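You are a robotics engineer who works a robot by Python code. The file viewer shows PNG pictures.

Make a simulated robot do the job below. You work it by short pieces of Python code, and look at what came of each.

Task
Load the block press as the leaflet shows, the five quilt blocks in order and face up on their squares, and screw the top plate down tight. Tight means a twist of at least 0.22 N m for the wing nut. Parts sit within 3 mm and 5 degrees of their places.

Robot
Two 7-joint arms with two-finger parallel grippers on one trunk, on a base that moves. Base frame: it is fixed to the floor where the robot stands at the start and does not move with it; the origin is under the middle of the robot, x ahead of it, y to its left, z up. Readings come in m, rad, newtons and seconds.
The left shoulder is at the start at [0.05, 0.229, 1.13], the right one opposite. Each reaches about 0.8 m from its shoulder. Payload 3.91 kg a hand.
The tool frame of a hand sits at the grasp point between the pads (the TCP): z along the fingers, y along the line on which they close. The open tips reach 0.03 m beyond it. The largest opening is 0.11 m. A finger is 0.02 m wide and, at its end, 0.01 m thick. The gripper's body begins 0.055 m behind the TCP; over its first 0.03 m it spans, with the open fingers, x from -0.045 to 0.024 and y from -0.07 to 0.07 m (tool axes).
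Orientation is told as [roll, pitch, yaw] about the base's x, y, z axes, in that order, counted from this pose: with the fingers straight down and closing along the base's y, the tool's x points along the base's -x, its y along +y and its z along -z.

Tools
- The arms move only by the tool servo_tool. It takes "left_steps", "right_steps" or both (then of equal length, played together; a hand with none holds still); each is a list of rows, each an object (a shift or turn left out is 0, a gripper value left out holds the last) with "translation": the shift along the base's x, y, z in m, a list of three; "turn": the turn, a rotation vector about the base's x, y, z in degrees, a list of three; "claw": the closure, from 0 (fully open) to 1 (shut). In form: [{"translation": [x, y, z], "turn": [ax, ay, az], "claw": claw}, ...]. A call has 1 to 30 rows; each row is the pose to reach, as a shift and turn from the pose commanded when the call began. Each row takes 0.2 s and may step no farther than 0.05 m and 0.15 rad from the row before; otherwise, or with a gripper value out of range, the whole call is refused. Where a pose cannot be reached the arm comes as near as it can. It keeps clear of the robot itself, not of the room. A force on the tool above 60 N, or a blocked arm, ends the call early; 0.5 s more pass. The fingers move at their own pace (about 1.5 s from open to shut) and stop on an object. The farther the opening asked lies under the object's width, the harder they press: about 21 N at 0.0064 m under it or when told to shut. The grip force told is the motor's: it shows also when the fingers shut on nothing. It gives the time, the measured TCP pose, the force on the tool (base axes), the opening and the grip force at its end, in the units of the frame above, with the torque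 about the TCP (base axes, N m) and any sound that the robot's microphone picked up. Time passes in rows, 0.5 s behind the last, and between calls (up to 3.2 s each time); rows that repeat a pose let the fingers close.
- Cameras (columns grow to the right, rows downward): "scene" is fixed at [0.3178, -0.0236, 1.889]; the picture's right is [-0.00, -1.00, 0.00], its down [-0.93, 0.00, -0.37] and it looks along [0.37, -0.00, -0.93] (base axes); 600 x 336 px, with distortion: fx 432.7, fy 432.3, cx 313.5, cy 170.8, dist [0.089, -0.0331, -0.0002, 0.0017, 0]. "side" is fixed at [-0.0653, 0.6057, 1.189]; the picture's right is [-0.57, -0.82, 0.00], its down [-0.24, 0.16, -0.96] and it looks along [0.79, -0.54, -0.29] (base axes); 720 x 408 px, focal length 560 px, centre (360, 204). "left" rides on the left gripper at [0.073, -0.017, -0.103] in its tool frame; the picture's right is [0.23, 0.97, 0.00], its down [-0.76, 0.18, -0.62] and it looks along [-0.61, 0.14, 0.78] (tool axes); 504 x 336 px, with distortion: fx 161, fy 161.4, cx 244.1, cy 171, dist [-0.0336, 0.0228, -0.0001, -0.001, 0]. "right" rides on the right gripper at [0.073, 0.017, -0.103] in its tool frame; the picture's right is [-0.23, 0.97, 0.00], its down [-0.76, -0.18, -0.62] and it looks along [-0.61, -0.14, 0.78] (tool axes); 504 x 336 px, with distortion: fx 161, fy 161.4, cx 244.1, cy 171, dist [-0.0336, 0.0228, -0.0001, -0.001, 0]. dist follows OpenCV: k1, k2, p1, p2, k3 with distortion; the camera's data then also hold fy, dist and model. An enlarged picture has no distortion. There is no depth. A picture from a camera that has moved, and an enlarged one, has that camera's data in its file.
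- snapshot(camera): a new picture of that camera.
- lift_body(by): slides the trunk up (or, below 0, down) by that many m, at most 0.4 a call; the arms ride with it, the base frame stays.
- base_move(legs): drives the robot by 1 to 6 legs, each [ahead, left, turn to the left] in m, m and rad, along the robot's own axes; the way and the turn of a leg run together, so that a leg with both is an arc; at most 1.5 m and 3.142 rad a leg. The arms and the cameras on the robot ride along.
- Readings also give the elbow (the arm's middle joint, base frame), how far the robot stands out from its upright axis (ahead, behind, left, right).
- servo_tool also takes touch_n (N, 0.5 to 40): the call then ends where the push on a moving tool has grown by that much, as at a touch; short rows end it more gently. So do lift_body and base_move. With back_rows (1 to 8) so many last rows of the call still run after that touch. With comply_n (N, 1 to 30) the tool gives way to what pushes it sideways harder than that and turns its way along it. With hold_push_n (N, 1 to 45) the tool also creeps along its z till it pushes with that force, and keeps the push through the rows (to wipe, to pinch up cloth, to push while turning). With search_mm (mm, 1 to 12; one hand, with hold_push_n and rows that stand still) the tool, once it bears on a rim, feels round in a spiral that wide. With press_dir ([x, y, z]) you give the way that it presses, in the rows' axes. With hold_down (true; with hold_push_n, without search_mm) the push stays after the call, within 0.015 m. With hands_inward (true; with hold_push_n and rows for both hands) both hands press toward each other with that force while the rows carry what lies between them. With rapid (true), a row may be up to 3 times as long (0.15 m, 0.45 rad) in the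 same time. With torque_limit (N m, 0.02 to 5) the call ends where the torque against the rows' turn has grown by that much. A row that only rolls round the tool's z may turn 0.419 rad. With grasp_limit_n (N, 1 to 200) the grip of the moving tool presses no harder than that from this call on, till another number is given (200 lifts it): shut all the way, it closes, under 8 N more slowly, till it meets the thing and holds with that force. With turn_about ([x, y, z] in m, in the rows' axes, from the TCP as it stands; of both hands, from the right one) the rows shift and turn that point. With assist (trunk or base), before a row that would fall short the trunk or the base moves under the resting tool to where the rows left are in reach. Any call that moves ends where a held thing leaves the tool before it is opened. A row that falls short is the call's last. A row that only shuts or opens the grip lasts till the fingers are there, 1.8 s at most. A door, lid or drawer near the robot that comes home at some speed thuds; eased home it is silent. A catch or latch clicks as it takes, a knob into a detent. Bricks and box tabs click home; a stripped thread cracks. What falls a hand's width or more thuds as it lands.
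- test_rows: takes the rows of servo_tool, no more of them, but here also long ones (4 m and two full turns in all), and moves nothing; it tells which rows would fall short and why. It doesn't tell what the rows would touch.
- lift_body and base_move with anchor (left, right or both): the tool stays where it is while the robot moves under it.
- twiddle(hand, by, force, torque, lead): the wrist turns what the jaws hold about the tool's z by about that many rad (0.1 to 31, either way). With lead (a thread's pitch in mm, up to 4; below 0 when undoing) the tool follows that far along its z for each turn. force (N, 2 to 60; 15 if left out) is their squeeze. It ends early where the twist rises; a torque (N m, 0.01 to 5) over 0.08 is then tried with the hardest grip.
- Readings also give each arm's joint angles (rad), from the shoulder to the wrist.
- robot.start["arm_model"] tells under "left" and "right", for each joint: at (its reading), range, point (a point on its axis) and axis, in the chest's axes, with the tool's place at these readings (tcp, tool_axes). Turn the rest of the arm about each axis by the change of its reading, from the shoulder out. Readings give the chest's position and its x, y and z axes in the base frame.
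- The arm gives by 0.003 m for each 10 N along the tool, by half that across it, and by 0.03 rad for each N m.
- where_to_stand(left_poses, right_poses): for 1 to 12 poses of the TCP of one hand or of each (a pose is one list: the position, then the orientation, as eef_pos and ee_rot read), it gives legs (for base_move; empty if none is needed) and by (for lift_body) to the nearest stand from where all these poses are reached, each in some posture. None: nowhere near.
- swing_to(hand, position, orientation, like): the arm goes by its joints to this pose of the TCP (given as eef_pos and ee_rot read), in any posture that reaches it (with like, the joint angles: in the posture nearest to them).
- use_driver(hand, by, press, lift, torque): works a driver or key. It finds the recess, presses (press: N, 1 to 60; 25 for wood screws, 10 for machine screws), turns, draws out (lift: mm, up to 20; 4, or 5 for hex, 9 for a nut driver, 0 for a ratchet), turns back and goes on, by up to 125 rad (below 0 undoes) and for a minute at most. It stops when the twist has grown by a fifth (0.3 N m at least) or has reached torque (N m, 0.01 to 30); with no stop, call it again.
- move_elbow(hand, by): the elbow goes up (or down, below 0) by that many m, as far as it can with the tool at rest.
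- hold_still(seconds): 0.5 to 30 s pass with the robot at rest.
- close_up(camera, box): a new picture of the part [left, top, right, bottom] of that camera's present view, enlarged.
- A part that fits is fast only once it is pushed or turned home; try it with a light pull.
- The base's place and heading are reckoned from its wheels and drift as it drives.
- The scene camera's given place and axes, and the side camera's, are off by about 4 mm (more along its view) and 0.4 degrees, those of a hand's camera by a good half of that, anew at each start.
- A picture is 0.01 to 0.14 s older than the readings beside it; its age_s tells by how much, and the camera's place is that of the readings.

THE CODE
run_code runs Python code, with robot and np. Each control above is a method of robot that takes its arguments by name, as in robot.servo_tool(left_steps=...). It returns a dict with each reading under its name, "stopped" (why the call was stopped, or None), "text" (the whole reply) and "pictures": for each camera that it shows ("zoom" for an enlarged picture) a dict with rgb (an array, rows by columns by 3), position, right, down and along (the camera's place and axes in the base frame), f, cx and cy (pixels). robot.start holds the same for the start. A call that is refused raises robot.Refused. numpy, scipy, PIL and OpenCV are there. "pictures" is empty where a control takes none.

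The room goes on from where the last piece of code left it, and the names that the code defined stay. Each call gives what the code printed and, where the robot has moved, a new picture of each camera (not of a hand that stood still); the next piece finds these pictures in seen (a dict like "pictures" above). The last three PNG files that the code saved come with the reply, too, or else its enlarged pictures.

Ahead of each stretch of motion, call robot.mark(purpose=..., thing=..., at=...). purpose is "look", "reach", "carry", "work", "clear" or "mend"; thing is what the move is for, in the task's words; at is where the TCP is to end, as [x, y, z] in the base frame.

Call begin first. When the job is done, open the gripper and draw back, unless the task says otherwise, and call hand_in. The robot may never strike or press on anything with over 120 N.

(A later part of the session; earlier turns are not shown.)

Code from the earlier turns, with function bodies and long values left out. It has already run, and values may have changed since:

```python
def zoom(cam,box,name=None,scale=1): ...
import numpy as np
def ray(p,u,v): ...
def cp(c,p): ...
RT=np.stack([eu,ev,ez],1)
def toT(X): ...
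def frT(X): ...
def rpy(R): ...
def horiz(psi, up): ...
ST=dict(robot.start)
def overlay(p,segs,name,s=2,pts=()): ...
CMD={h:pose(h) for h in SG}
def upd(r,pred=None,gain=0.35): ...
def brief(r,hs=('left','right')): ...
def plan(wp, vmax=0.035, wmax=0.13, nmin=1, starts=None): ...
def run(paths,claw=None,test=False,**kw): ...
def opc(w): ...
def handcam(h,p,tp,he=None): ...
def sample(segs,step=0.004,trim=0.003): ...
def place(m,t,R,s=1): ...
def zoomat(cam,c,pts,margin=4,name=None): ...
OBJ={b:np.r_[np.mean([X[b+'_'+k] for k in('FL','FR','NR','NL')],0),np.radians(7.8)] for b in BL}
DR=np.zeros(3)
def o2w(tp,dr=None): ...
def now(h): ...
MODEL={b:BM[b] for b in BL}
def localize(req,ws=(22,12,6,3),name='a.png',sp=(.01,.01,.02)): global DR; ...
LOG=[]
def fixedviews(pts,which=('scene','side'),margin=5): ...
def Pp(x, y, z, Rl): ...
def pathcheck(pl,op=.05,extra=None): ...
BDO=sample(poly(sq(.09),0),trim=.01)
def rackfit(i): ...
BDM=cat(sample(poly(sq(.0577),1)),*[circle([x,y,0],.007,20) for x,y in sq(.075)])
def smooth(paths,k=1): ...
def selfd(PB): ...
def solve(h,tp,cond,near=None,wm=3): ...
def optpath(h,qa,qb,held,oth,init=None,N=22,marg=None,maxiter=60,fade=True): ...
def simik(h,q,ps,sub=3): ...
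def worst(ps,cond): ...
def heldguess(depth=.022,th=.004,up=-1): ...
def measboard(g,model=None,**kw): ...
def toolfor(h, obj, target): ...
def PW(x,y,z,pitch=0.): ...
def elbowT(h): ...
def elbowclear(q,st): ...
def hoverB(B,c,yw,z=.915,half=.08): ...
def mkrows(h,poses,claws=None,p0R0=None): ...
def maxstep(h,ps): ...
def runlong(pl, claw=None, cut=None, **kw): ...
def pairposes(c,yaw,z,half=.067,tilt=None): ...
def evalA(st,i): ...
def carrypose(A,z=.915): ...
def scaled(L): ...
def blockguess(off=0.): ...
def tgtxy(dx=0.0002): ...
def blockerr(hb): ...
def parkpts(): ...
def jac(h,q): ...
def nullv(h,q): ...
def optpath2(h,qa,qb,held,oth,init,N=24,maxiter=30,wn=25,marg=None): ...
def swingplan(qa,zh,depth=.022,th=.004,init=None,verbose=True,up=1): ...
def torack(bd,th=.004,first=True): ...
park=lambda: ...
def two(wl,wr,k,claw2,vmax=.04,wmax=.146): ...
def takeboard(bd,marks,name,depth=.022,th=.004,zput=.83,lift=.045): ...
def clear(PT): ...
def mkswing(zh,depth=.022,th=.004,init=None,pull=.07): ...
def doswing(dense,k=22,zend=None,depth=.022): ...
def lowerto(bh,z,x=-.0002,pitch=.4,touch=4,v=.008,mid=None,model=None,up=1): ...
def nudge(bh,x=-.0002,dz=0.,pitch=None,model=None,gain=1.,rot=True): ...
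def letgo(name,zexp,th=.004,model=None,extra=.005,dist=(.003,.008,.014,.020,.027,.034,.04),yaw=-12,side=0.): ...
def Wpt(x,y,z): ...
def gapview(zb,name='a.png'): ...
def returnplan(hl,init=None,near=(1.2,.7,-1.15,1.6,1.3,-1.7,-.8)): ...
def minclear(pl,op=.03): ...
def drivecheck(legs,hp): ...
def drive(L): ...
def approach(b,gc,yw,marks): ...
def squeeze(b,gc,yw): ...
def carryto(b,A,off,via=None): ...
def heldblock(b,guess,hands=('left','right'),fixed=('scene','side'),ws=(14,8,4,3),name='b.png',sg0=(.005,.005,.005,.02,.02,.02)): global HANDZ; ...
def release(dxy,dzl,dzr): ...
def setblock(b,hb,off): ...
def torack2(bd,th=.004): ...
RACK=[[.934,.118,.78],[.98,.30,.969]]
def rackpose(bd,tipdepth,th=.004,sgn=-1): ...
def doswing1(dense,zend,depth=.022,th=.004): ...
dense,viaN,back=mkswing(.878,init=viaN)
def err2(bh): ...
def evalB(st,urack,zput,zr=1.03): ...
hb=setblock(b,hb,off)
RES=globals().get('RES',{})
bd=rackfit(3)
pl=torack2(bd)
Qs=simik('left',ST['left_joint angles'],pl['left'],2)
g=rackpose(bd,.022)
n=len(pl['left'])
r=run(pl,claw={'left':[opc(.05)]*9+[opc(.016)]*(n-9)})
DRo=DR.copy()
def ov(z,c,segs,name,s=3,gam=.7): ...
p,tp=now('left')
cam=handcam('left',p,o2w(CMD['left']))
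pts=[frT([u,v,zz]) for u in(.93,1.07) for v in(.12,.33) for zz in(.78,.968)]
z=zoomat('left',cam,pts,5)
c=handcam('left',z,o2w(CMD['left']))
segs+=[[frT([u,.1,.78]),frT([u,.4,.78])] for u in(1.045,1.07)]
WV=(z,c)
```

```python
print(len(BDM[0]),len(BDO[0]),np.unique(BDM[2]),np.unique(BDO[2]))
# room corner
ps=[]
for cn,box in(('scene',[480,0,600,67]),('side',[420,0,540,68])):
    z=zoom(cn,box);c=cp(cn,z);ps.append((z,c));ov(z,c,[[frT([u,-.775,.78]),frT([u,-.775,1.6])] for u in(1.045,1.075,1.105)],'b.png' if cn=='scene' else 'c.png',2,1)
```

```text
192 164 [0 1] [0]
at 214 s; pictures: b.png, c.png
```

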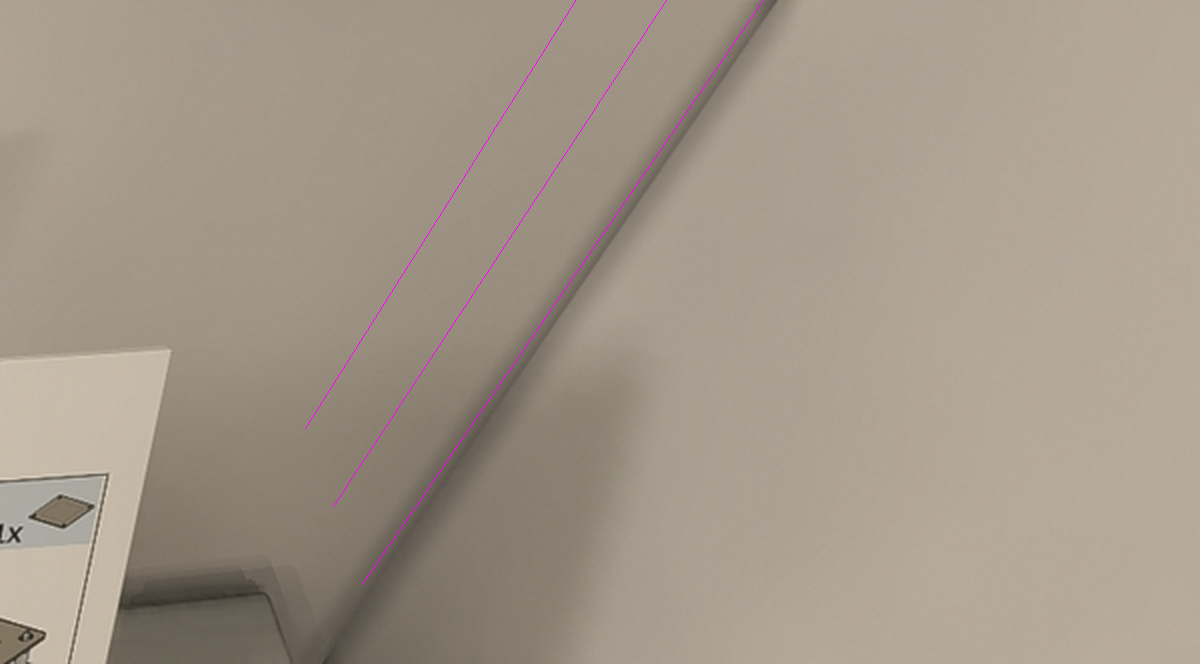

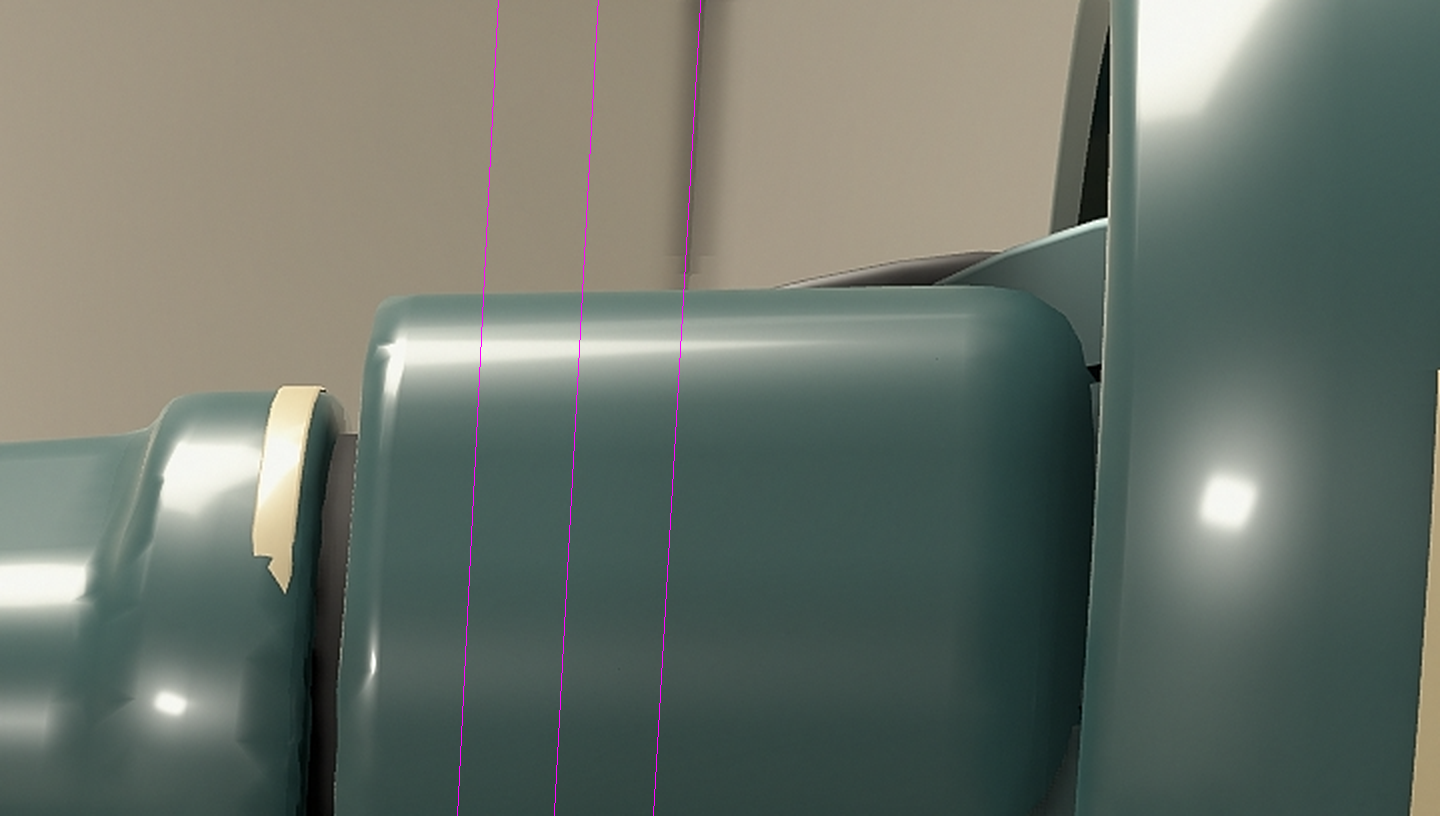

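```python
def pl2(c,u,v):
    o,d=ray(c,u,v);return toT(o)[:2],(RT.T@d)[:2]
o1,d1=pl2(ps[0][1],*((np.array([622,223])+.5)/2-.5));o2,d2=pl2(ps[1][1],*((np.array([698,100])+.5)/2-.5))
s=np.linalg.solve(np.c_[d1,-d2],o2-o1);print('corner',o1+s[0]*d1)
e=sample([([-.085,.09,0],[.085,.09,0],0),([-.085,.09,-.004],[.085,.09,-.004],0)],.004)
MODEL['b4']=place(e,np.zeros(3),bd[1]);OBJ['b4']=np.r_[bd[0],0]
MODEL['tedge']=place(sample([([1.045,.30,.78],[1.045,.42,.78],0)],.006),np.zeros(3),RT);OBJ['tedge']=np.zeros(4)
DRb=DR.copy();DR=DRo.copy()
LOG.append(localize({'left':[['pnk'],['b4']]},ws=(8,5,3),sp=(.002,.002,.004)))
print(toT(o2w(CMD['left'])[0]),np.degrees(rpy(RT.T@o2w(CMD['left'])[1])),toT(o2w(rackpose(bd,-.022))[0]))
c=handcam('left',WV[0],o2w(CMD['left']))
segs=[[bd[0]+bd[1]@[-.09,.09,zz],bd[0]+bd[1]@[.09,.09,zz]] for zz in(0,-.004)]+[[frT([u,.119,.968]),frT([u,.299,.968])] for u in(.965,.977)]
ov(WV[0],c,segs,'b.png')
```

```text
corner [ 1.051  -0.7843]
fit: [(67, 90, 0.47), (42, 45, 0.3)]
drift step mm/mrad [-0.8 -0.5 -0.3] hand [array([-0. , -0. ,  0.2,  0.4,  0.3,  0. ])] base [  0.1688  -0.069  -53.8794]
[0.943  0.2087 1.0188] [ -0.095   -0.3077 -89.7065] [0.9406 0.2093 1.0197]
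at 214 s; pictures: a.png, b.png
```

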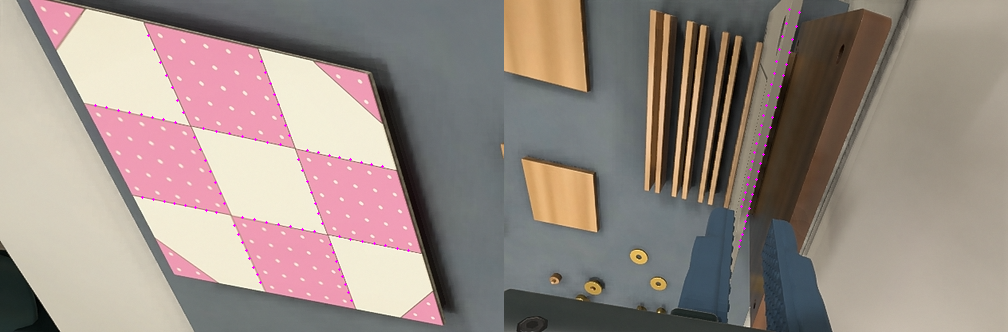

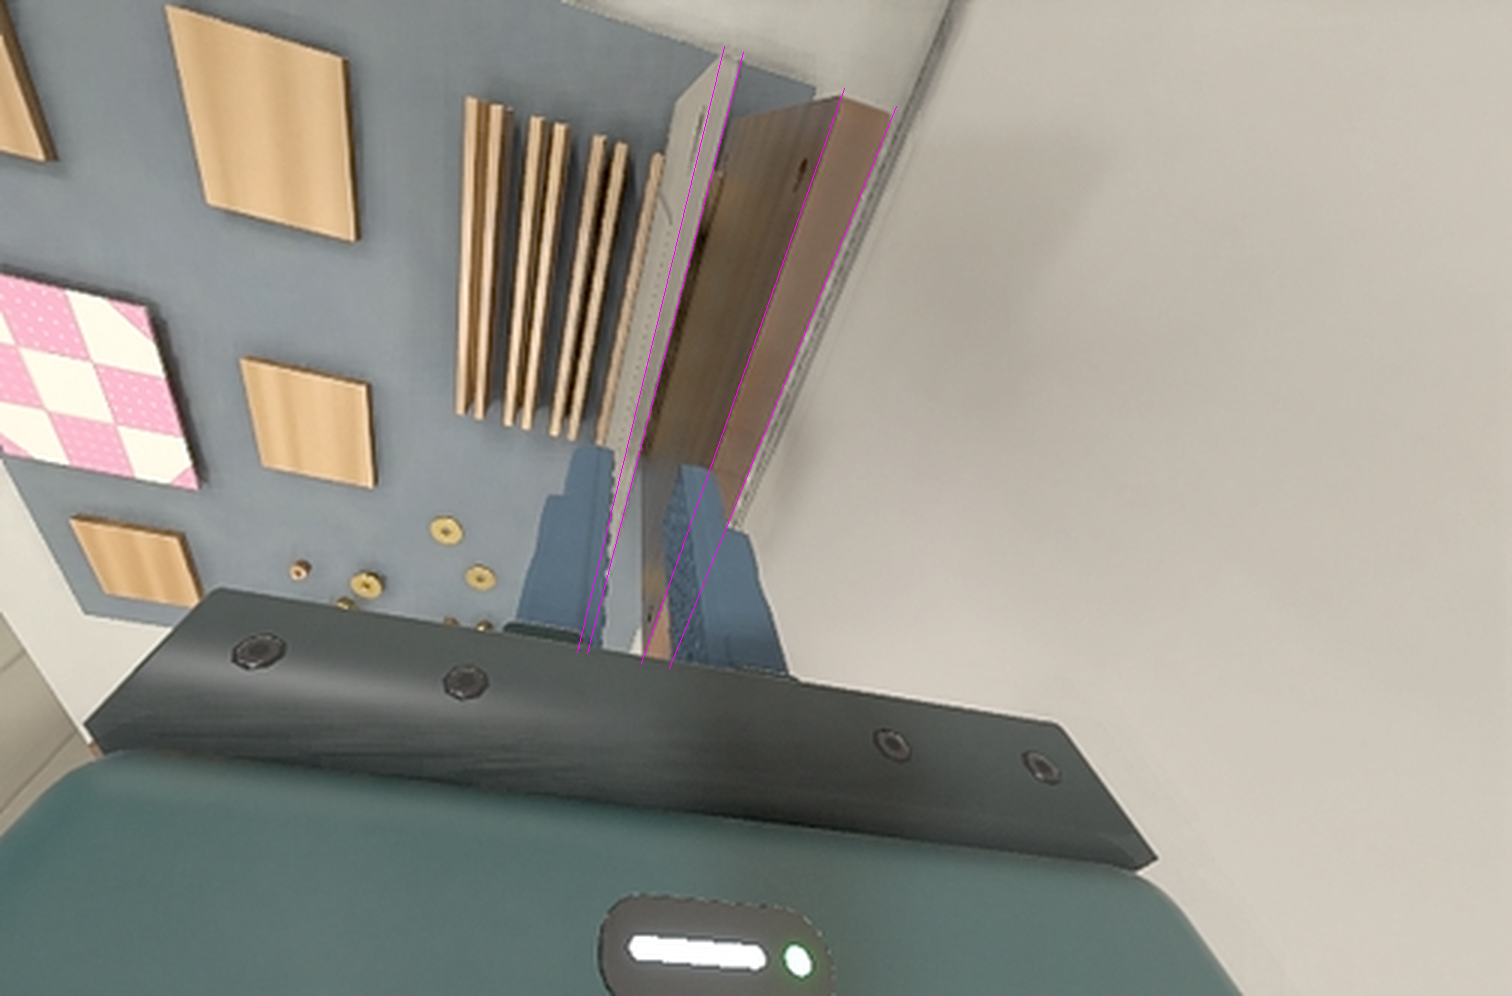

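```python
def takeboard2(bd,name,depth=.022,th=.004,zput=.83,lift=.045):
    g=rackpose(bd,depth,th);print(toT(o2w(CMD['left'])[0]),toT(o2w(g)[0]))
    r=run(plan({'left':[rackpose(bd,-.004,th),g]},vmax=.012),touch_n=6);brief(r,['left']);assert not r['stopped']
    r=run({'left':[CMD['left']]},claw={'left':1.0});brief(r,['left'])
    robot.mark(purpose='carry',thing=name,at=list(map(float,Pp(-.12+depth,0,zput,horiz(0,1))[0])))
    t,R=CMD['left'];r=run(plan({'left':[(t+[0,0,lift],R)]},vmax=.016),touch_n=12);brief(r,['left']);return r
r=takeboard2(bd,'fourth board',zput=.837)
RACK=[[.961,.118,.78],[.98,.3,.969]]
```

```text
[0.943  0.2087 1.0188] [0.9406 0.2093 0.9757]
t 216.4 stopped: None | base [0.1719, -0.0473, -0.806] chest z 1.1506
  left T [0.9354 0.2065 0.9753] rot [0.001, 0.008, -1.439] F [0.4, 0.2, 0.1] Tq [-0.04, -0.02, 0.0] op 0.0163 0.0 q [0.761, 1.625, -0.796, 0.7, 1.616, -1.58, -1.545]
   ["left joints allow a turn about the tool's z of: [1.396, -4.538]"]
t 217.2 stopped: None | base [0.1719, -0.0473, -0.806] chest z 1.1506
  left T [0.9354 0.2064 0.9755] rot [-0.001, 0.008, -1.44] F [-0.4, -1.1, 0.5] Tq [-0.02, 0.0, 0.01] op 0.0034 21.3 q [0.761, 1.625, -0.796, 0.702, 1.618, -1.578, -1.543]
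   ["left joints allow a turn about the tool's z of: [1.396, -4.538]"]
t 219.5 stopped: None | base [0.1719, -0.0473, -0.806] chest z 1.1506
  left T [0.9348 0.2077 1.0211] rot [-0.002, 0.008, -1.44] F [0.1, -0.7, -0.9] Tq [0.04, 0.01, -0.03] op 0.0034 21.1 q [0.871, 1.583, -0.571, 0.667, 1.33, -1.763, -1.571]
   ["left joints allow a turn about the tool's z of: [1.396, -4.538]"]
at 220 s; pictures: scene, left, side
```

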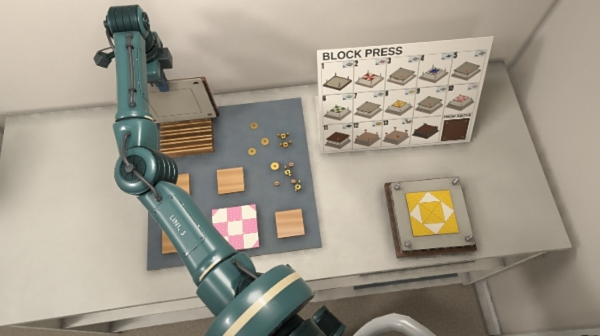

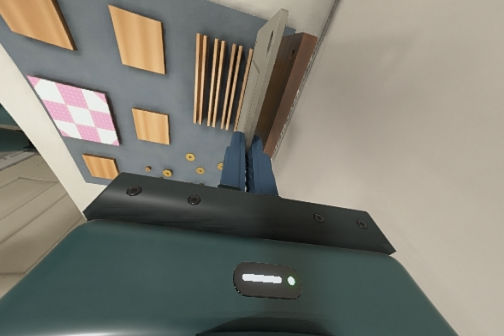

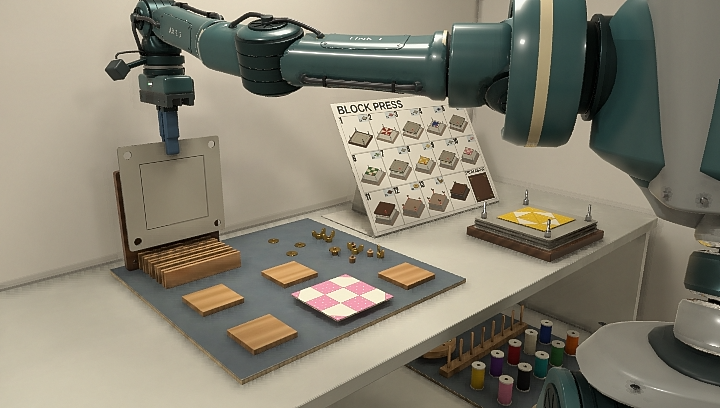

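```python
dense,viaN2,back=mkswing(.882,init=viaN)
for vm in(.038,.041,.044,.047,.049):
    pl=smooth(plan({'left':dense},vmax=vm,wmax=.147))
    if len(pl['left'])<=30: break
print(len(pl['left']),vm)
rt=run({'left':pl['left'][1::2]+[pl['left'][-1],Pp(-.098,0,.86,horiz(0,1)),Pp(-.098,0,.837,horiz(0,1)),Pp(-.138,0,.837,horiz(-12,1))]},test=True)
```

```text
cost 25.44088258238867
[0.86 0.06 1.08] [ 0.08 -0.03 -1.  ] [ 0.76  1.87 -0.63  1.49  1.75 -1.66 -1.04] [0.6  0.24 1.22] {'rack': 0.075, 'leaf': 0.124, 'table': 0.06, 'studs': 0.348, 'wall': 0.122, 'arm': 0.143, 'self': 0.404, 'other': 0.686}
[ 0.82 -0.04  1.13] [ 0.21 -0.11 -0.97] [ 0.73  1.75 -0.34  1.73  1.65 -1.73 -0.84] [0.62 0.22 1.2 ] {'rack': 0.116, 'leaf': 0.066, 'table': 0.105, 'studs': 0.259, 'wall': 0.162, 'arm': 0.209, 'self': 0.333, 'other': 0.593}
[ 0.76 -0.12  1.15] [ 0.34 -0.3  -0.89] [ 0.75  1.61 -0.19  1.99  1.56 -1.69 -0.69] [0.64 0.2  1.17] {'rack': 0.225, 'leaf': 0.072, 'table': 0.135, 'studs': 0.19, 'wall': 0.178, 'arm': 0.288, 'self': 0.249, 'other': 0.495}
[ 0.73 -0.2   1.15] [ 0.41 -0.55 -0.72] [ 0.76  1.44 -0.19  2.19  1.34 -1.5  -0.61] [0.66 0.17 1.13] {'rack': 0.337, 'leaf': 0.061, 'table': 0.18, 'studs': 0.187, 'wall': 0.186, 'arm': 0.269, 'self': 0.19, 'other': 0.41}
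[ 0.72 -0.29  1.13] [ 0.45 -0.77 -0.44] [ 0.66  1.22 -0.3   2.24  0.88 -1.17 -0.58] [0.67 0.13 1.07] {'rack': 0.378, 'leaf': 0.06, 'table': 0.208, 'studs': 0.219, 'wall': 0.173, 'arm': 0.211, 'self': 0.183, 'other': 0.358}
[ 0.72 -0.36  1.09] [ 0.51 -0.85 -0.16] [ 0.56  0.92 -0.44  2.15  0.25 -0.94 -0.55] [0.65 0.07 1.  ] {'rack': 0.424, 'leaf': 0.06, 'table': 0.223, 'studs': 0.18, 'wall': 0.161, 'arm': 0.134, 'self': 0.194, 'other': 0.324}
[ 0.7  -0.43  1.07] [ 0.67 -0.74  0.03] [ 0.57  0.55 -0.57  1.99 -0.38 -1.   -0.51] [ 0.6  -0.01  0.93] {'rack': 0.49, 'leaf': 0.066, 'table': 0.188, 'studs': 0.143, 'wall': 0.155, 'arm': 0.07, 'self': 0.226, 'other': 0.29}
[ 0.65 -0.46  1.05] [ 0.86 -0.51  0.08] [ 0.6   0.22 -0.7   1.78 -0.89 -1.25 -0.4 ] [ 0.54 -0.09  0.91] {'rack': 0.565, 'leaf': 0.087, 'table': 0.16, 'studs': 0.125, 'wall': 0.145, 'arm': 0.045, 'self': 0.231, 'other': 0.17}
[ 0.58 -0.45  0.97] [ 0.96 -0.27  0.03] [ 0.51 -0.   -0.83  1.56 -1.2  -1.55 -0.26] [ 0.47 -0.12  0.89] {'rack': 0.558, 'leaf': 0.106, 'table': 0.088, 'studs': 0.054, 'wall': 0.189, 'arm': 0.046, 'self': 0.204, 'other': 0.087}
[ 0.5  -0.4   0.88] [ 1.   -0.04 -0.  ] [ 0.35 -0.16 -0.94  1.34 -1.41 -1.86 -0.11] [ 0.4  -0.11  0.87] {'rack': 0.514, 'leaf': 0.152, 'table': 0.012, 'studs': 0.024, 'wall': 0.279, 'arm': 0.053, 'self': 0.14, 'other': 0.066}
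30 0.044
test: every row is in reach
at 220 s; pictures: scene, side
```

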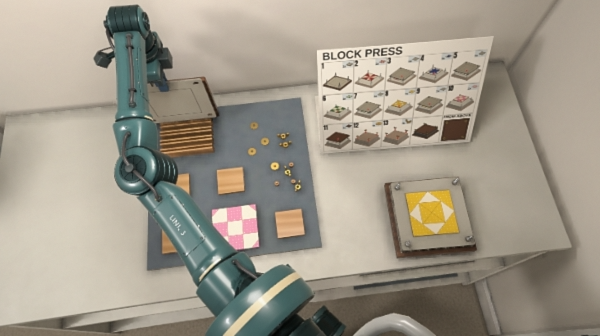

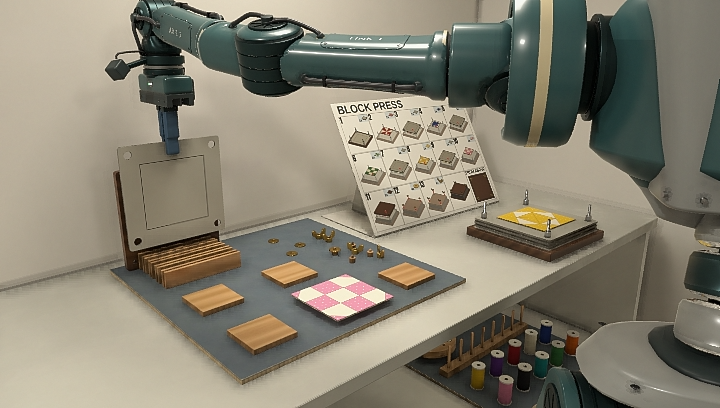

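```python
doswing1(dense,.837)
bh=measboard(heldguess(.022,up=1),ws=(16,10,5,3))
```

```text
30 0.044
{'rack': 0.07, 'leaf': 0.057, 'table': 0.011, 'studs': 0.024, 'wall': 0.09, 'arm': 0.044, 'self': 0.14, 'other': 0.06}
[ 0.4  -0.13 -1.02  1.34 -1.32 -1.93 -0.1 ]
test: every row is in reach
test: every row is in reach
t 226.0 stopped: None | base [0.1719, -0.0473, -0.806] chest z 1.1538
  left T [ 0.4908 -0.404   0.8819] rot [1.573, -0.002, -1.472] F [0.4, 0.7, -0.9] Tq [-0.02, 0.08, 0.03] op 0.0034 20.9 q [0.421, -0.117, -1.047, 1.333, -1.295, -1.948, -0.079]
   ["left joints allow a turn about the tool's z of: [2.793, -0.349]"]
elbow [ 0.4183 -0.1181  0.8783]
fit: [(189, 189, 0.18), (74, 80, 0.3)]
board in press axes [-0.      0.0007  0.8829] rpy [ 0.06  0.4  -0.2 ]
at 226 s; pictures: scene, left, side, b.png
```

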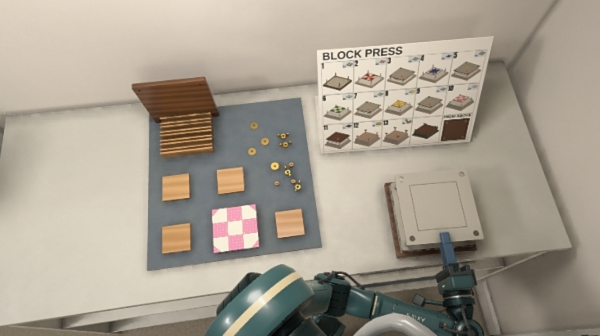

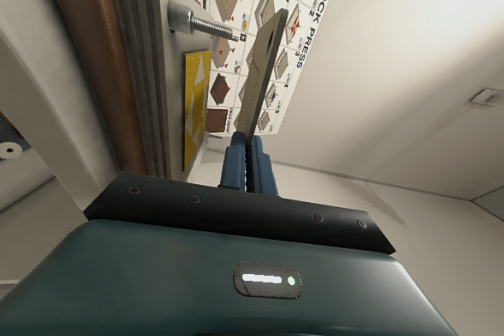

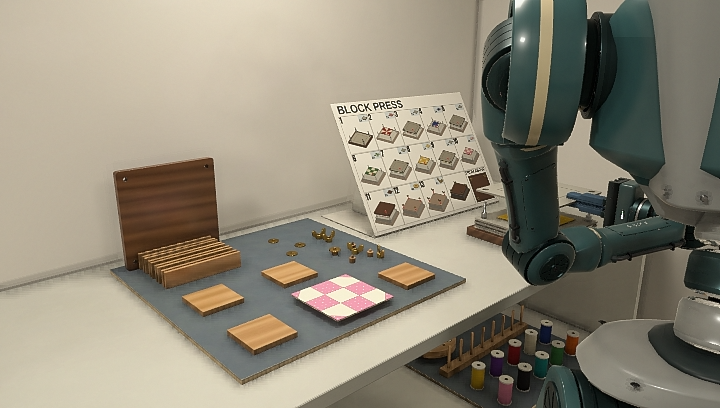

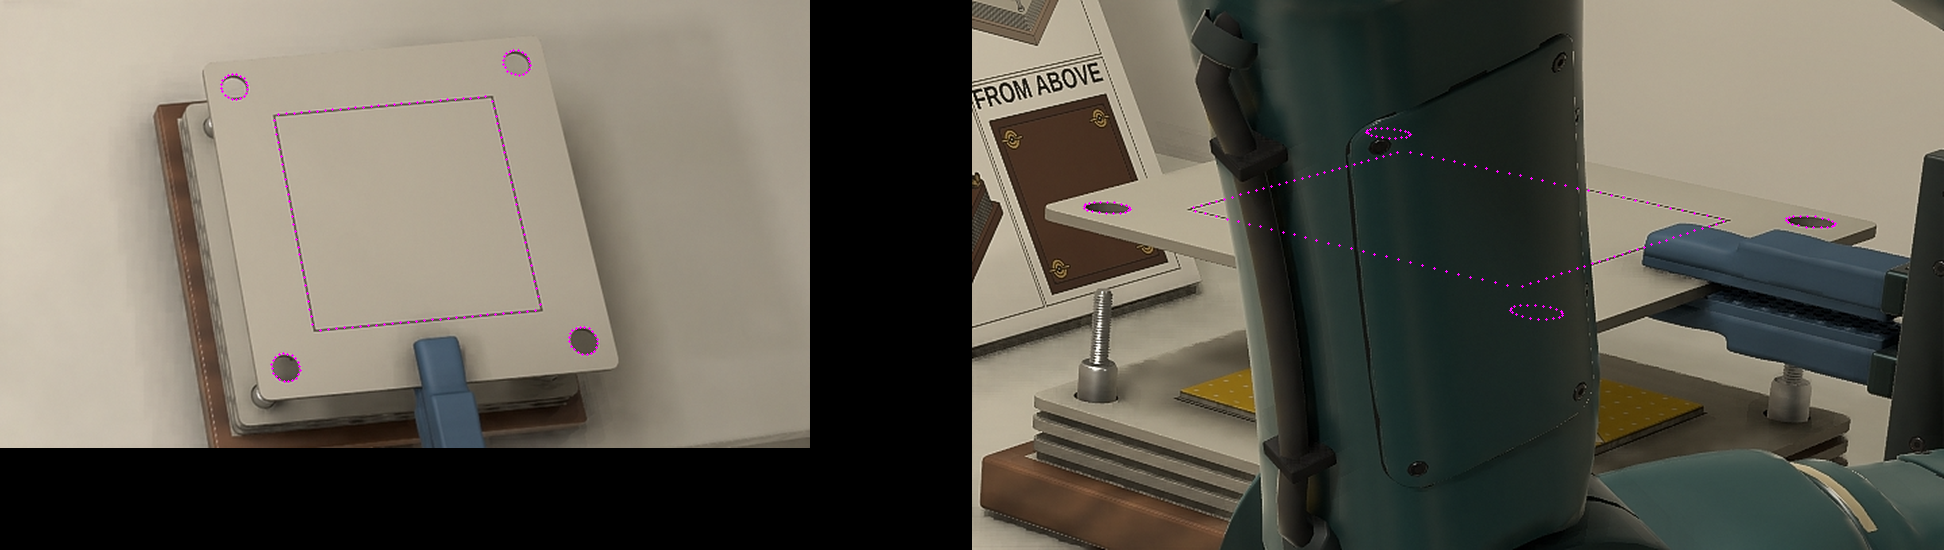

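```python
bh,r=lowerto(bh,.848,mid=.866);print(err2(bh))
```

```text
test: every row is in reach
t 228.1 stopped: None | base [0.1719, -0.0473, -0.806] chest z 1.1537
  left T [ 0.49   -0.4059  0.8478] rot [1.573, -0.001, -1.471] F [-0.5, 0.3, -1.3] Tq [0.0, 0.1, 0.0] op 0.0034 21.2 q [0.415, -0.127, -1.061, 1.213, -1.257, -1.929, 0.042]
   ["left joints allow a turn about the tool's z of: [2.967, -0.175]"]
elbow [ 0.4165 -0.1165  0.8758]
fit: [(186, 192, 0.18), (68, 77, 0.27)]
board in press axes [ 0.002  -0.0006  0.8494] rpy [ 0.14  0.49 -0.25]
0.0027803766632340052
at 228 s; pictures: scene, left, side, b.png
```

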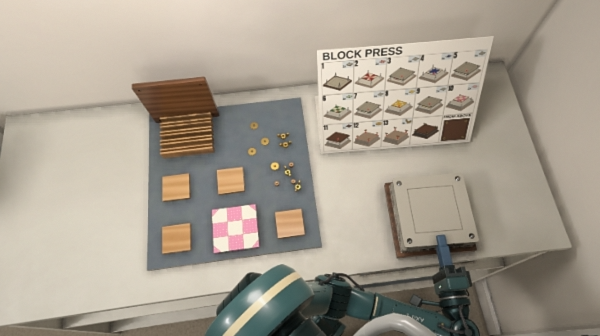

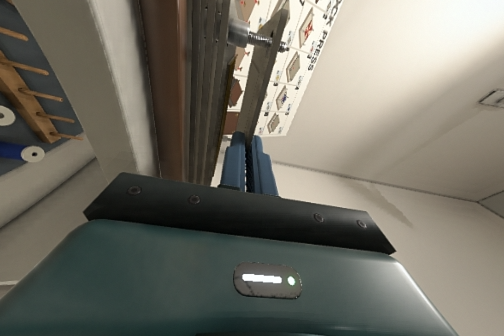

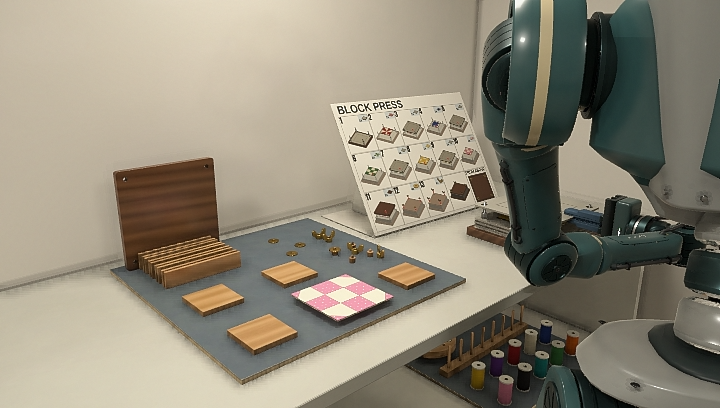

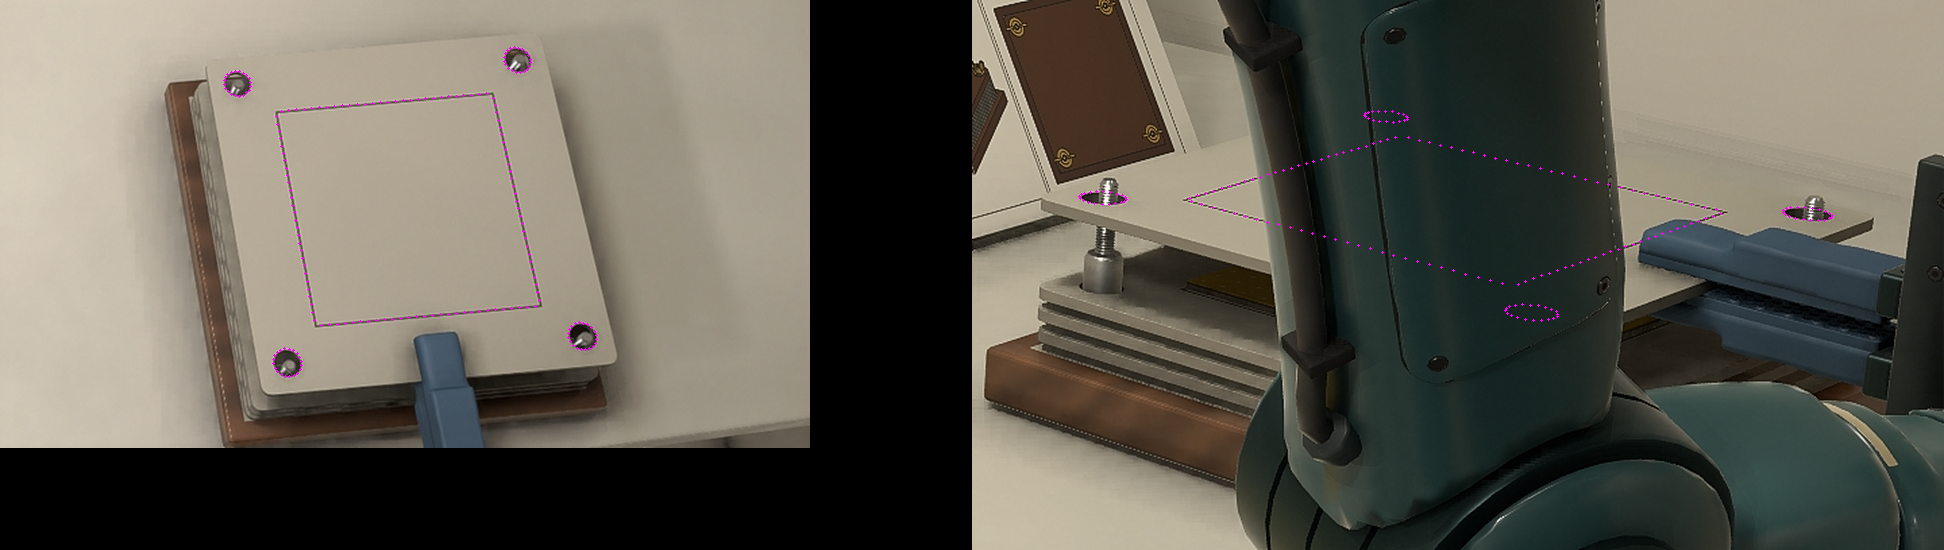

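```python
bh=nudge(bh,gain=.65,rot=False);print(err2(bh))
```

```text
F [0.7, 0.0, -0.9] [-0.05, 0.08, -0.03]
fit: [(189, 192, 0.17), (69, 78, 0.26)]
board in press axes [ 0.0001 -0.      0.8498] rpy [ 0.1   0.56 -0.31]
0.0008693887250439617
at 229 s; pictures: scene, side, b.png
```

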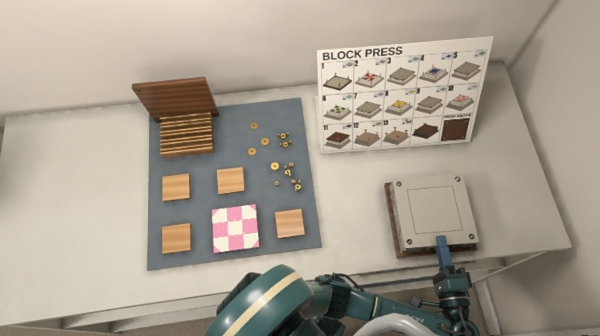

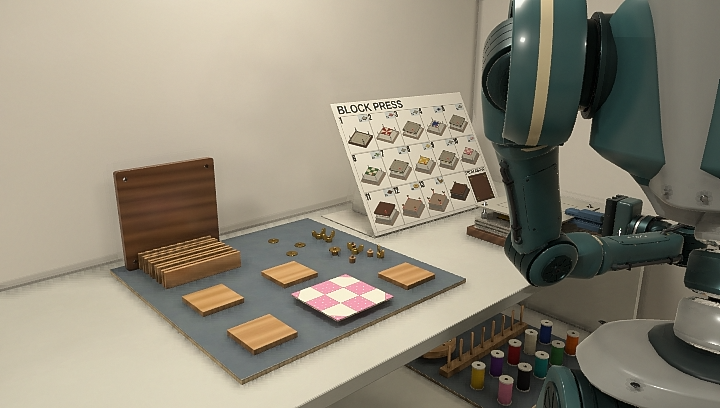

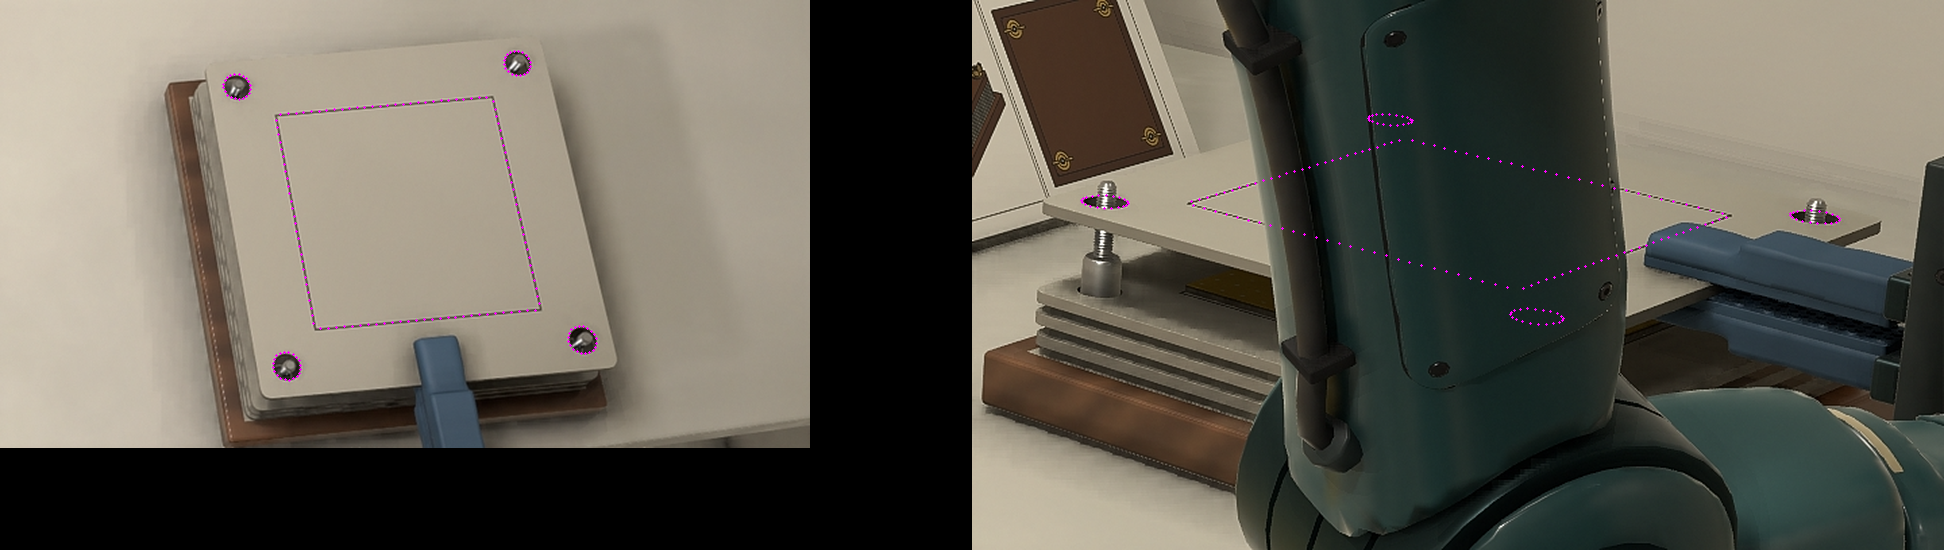

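```python
dz=OBJ['board'][2]+.0182-bh[0][2];print(dz)
r=upd(robot.lift_body(by=float(dz),touch_n=4));brief(r,['left'])
bh=measboard((bh[0]+[0,0,dz],bh[1]),ws=(8,5,3));print(err2(bh))
```

```text
-0.01138863907264609
t 229.8 stopped: None | base [0.1719, -0.0473, -0.806] chest z 1.1437
  left T [ 0.4901 -0.4046  0.8369] rot [1.573, -0.001, -1.471] F [-0.5, -0.5, -1.8] Tq [0.02, 0.07, 0.03] op 0.0034 20.9 q [0.419, -0.124, -1.073, 1.218, -1.248, -1.941, 0.044]
fit: [(180, 191, 0.18), (67, 74, 0.22)]
board in press axes [0.0003 0.0003 0.8381] rpy [ 0.14  0.52 -0.22]
0.0009282826502012523
at 230 s; pictures: scene, right, left, side, b.png
```

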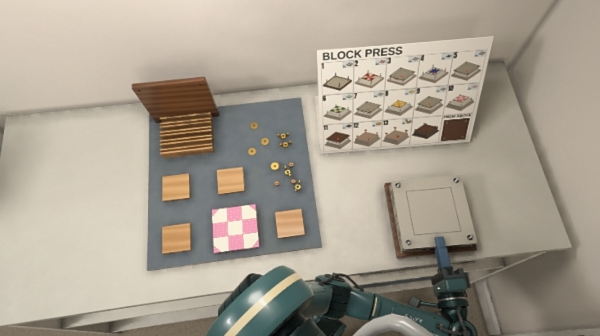

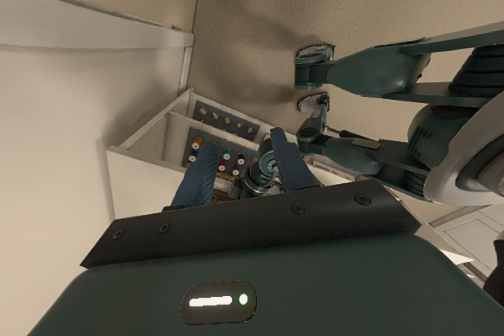

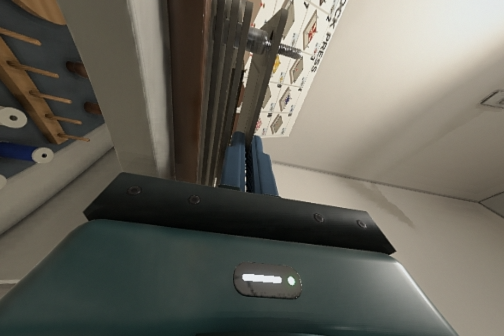

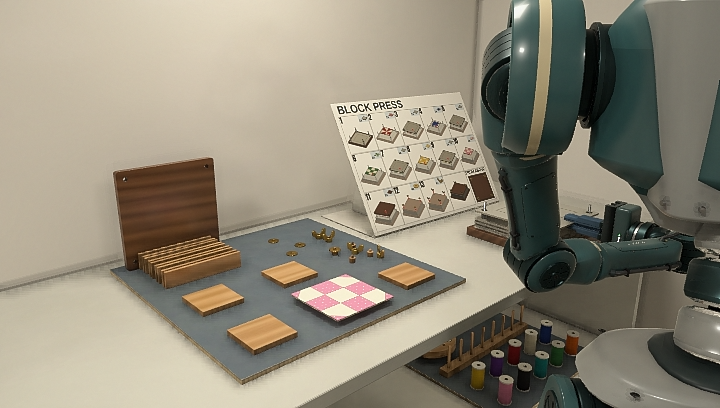

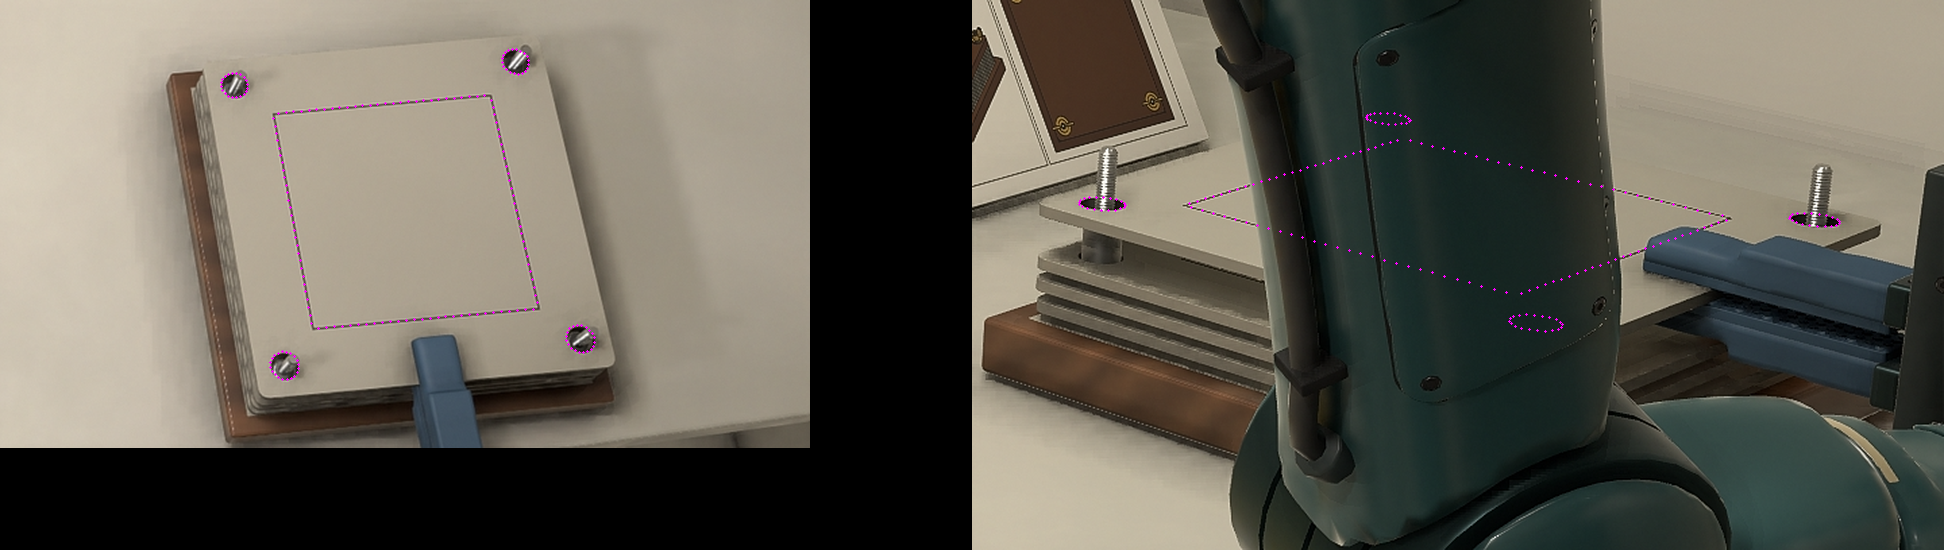

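```python
bh=letgo('fourth board',.8272)
print(err2(bh))
gapview(.8232,'a.png')
```

```text
test: every row is in reach
t 230.4 stopped: None | base [0.1719, -0.0473, -0.806] chest z 1.1438
  left T [ 0.4902 -0.4045  0.8367] rot [1.572, -0.001, -1.471] F [0.0, 0.5, -0.1] Tq [0.03, 0.03, 0.01] op 0.0095 0.0 q [0.417, -0.124, -1.073, 1.216, -1.246, -1.939, 0.045]
   ["left joints allow a turn about the tool's z of: [2.967, 0.0]"]
t 232.3 stopped: None | base [0.1719, -0.0473, -0.806] chest z 1.1423
  left T [ 0.4501 -0.4033  0.8376] rot [1.572, -0.001, -1.677] F [0.1, 0.0, -0.3] Tq [0.0, -0.01, 0.01] op 0.0094 0.1 q [0.339, -0.08, -1.162, 1.368, -1.295, -1.845, -0.007]
   ["left joints allow a turn about the tool's z of: [2.967, 0.0]"]
fit: [(176, 190, 0.21), (62, 68, 0.14)]
board in press axes [-0.0006 -0.0001  0.827 ] rpy [0.09 0.09 0.01]
0.0004960620266063302
at 232 s; pictures: scene, left, side, b.png, a.png
```

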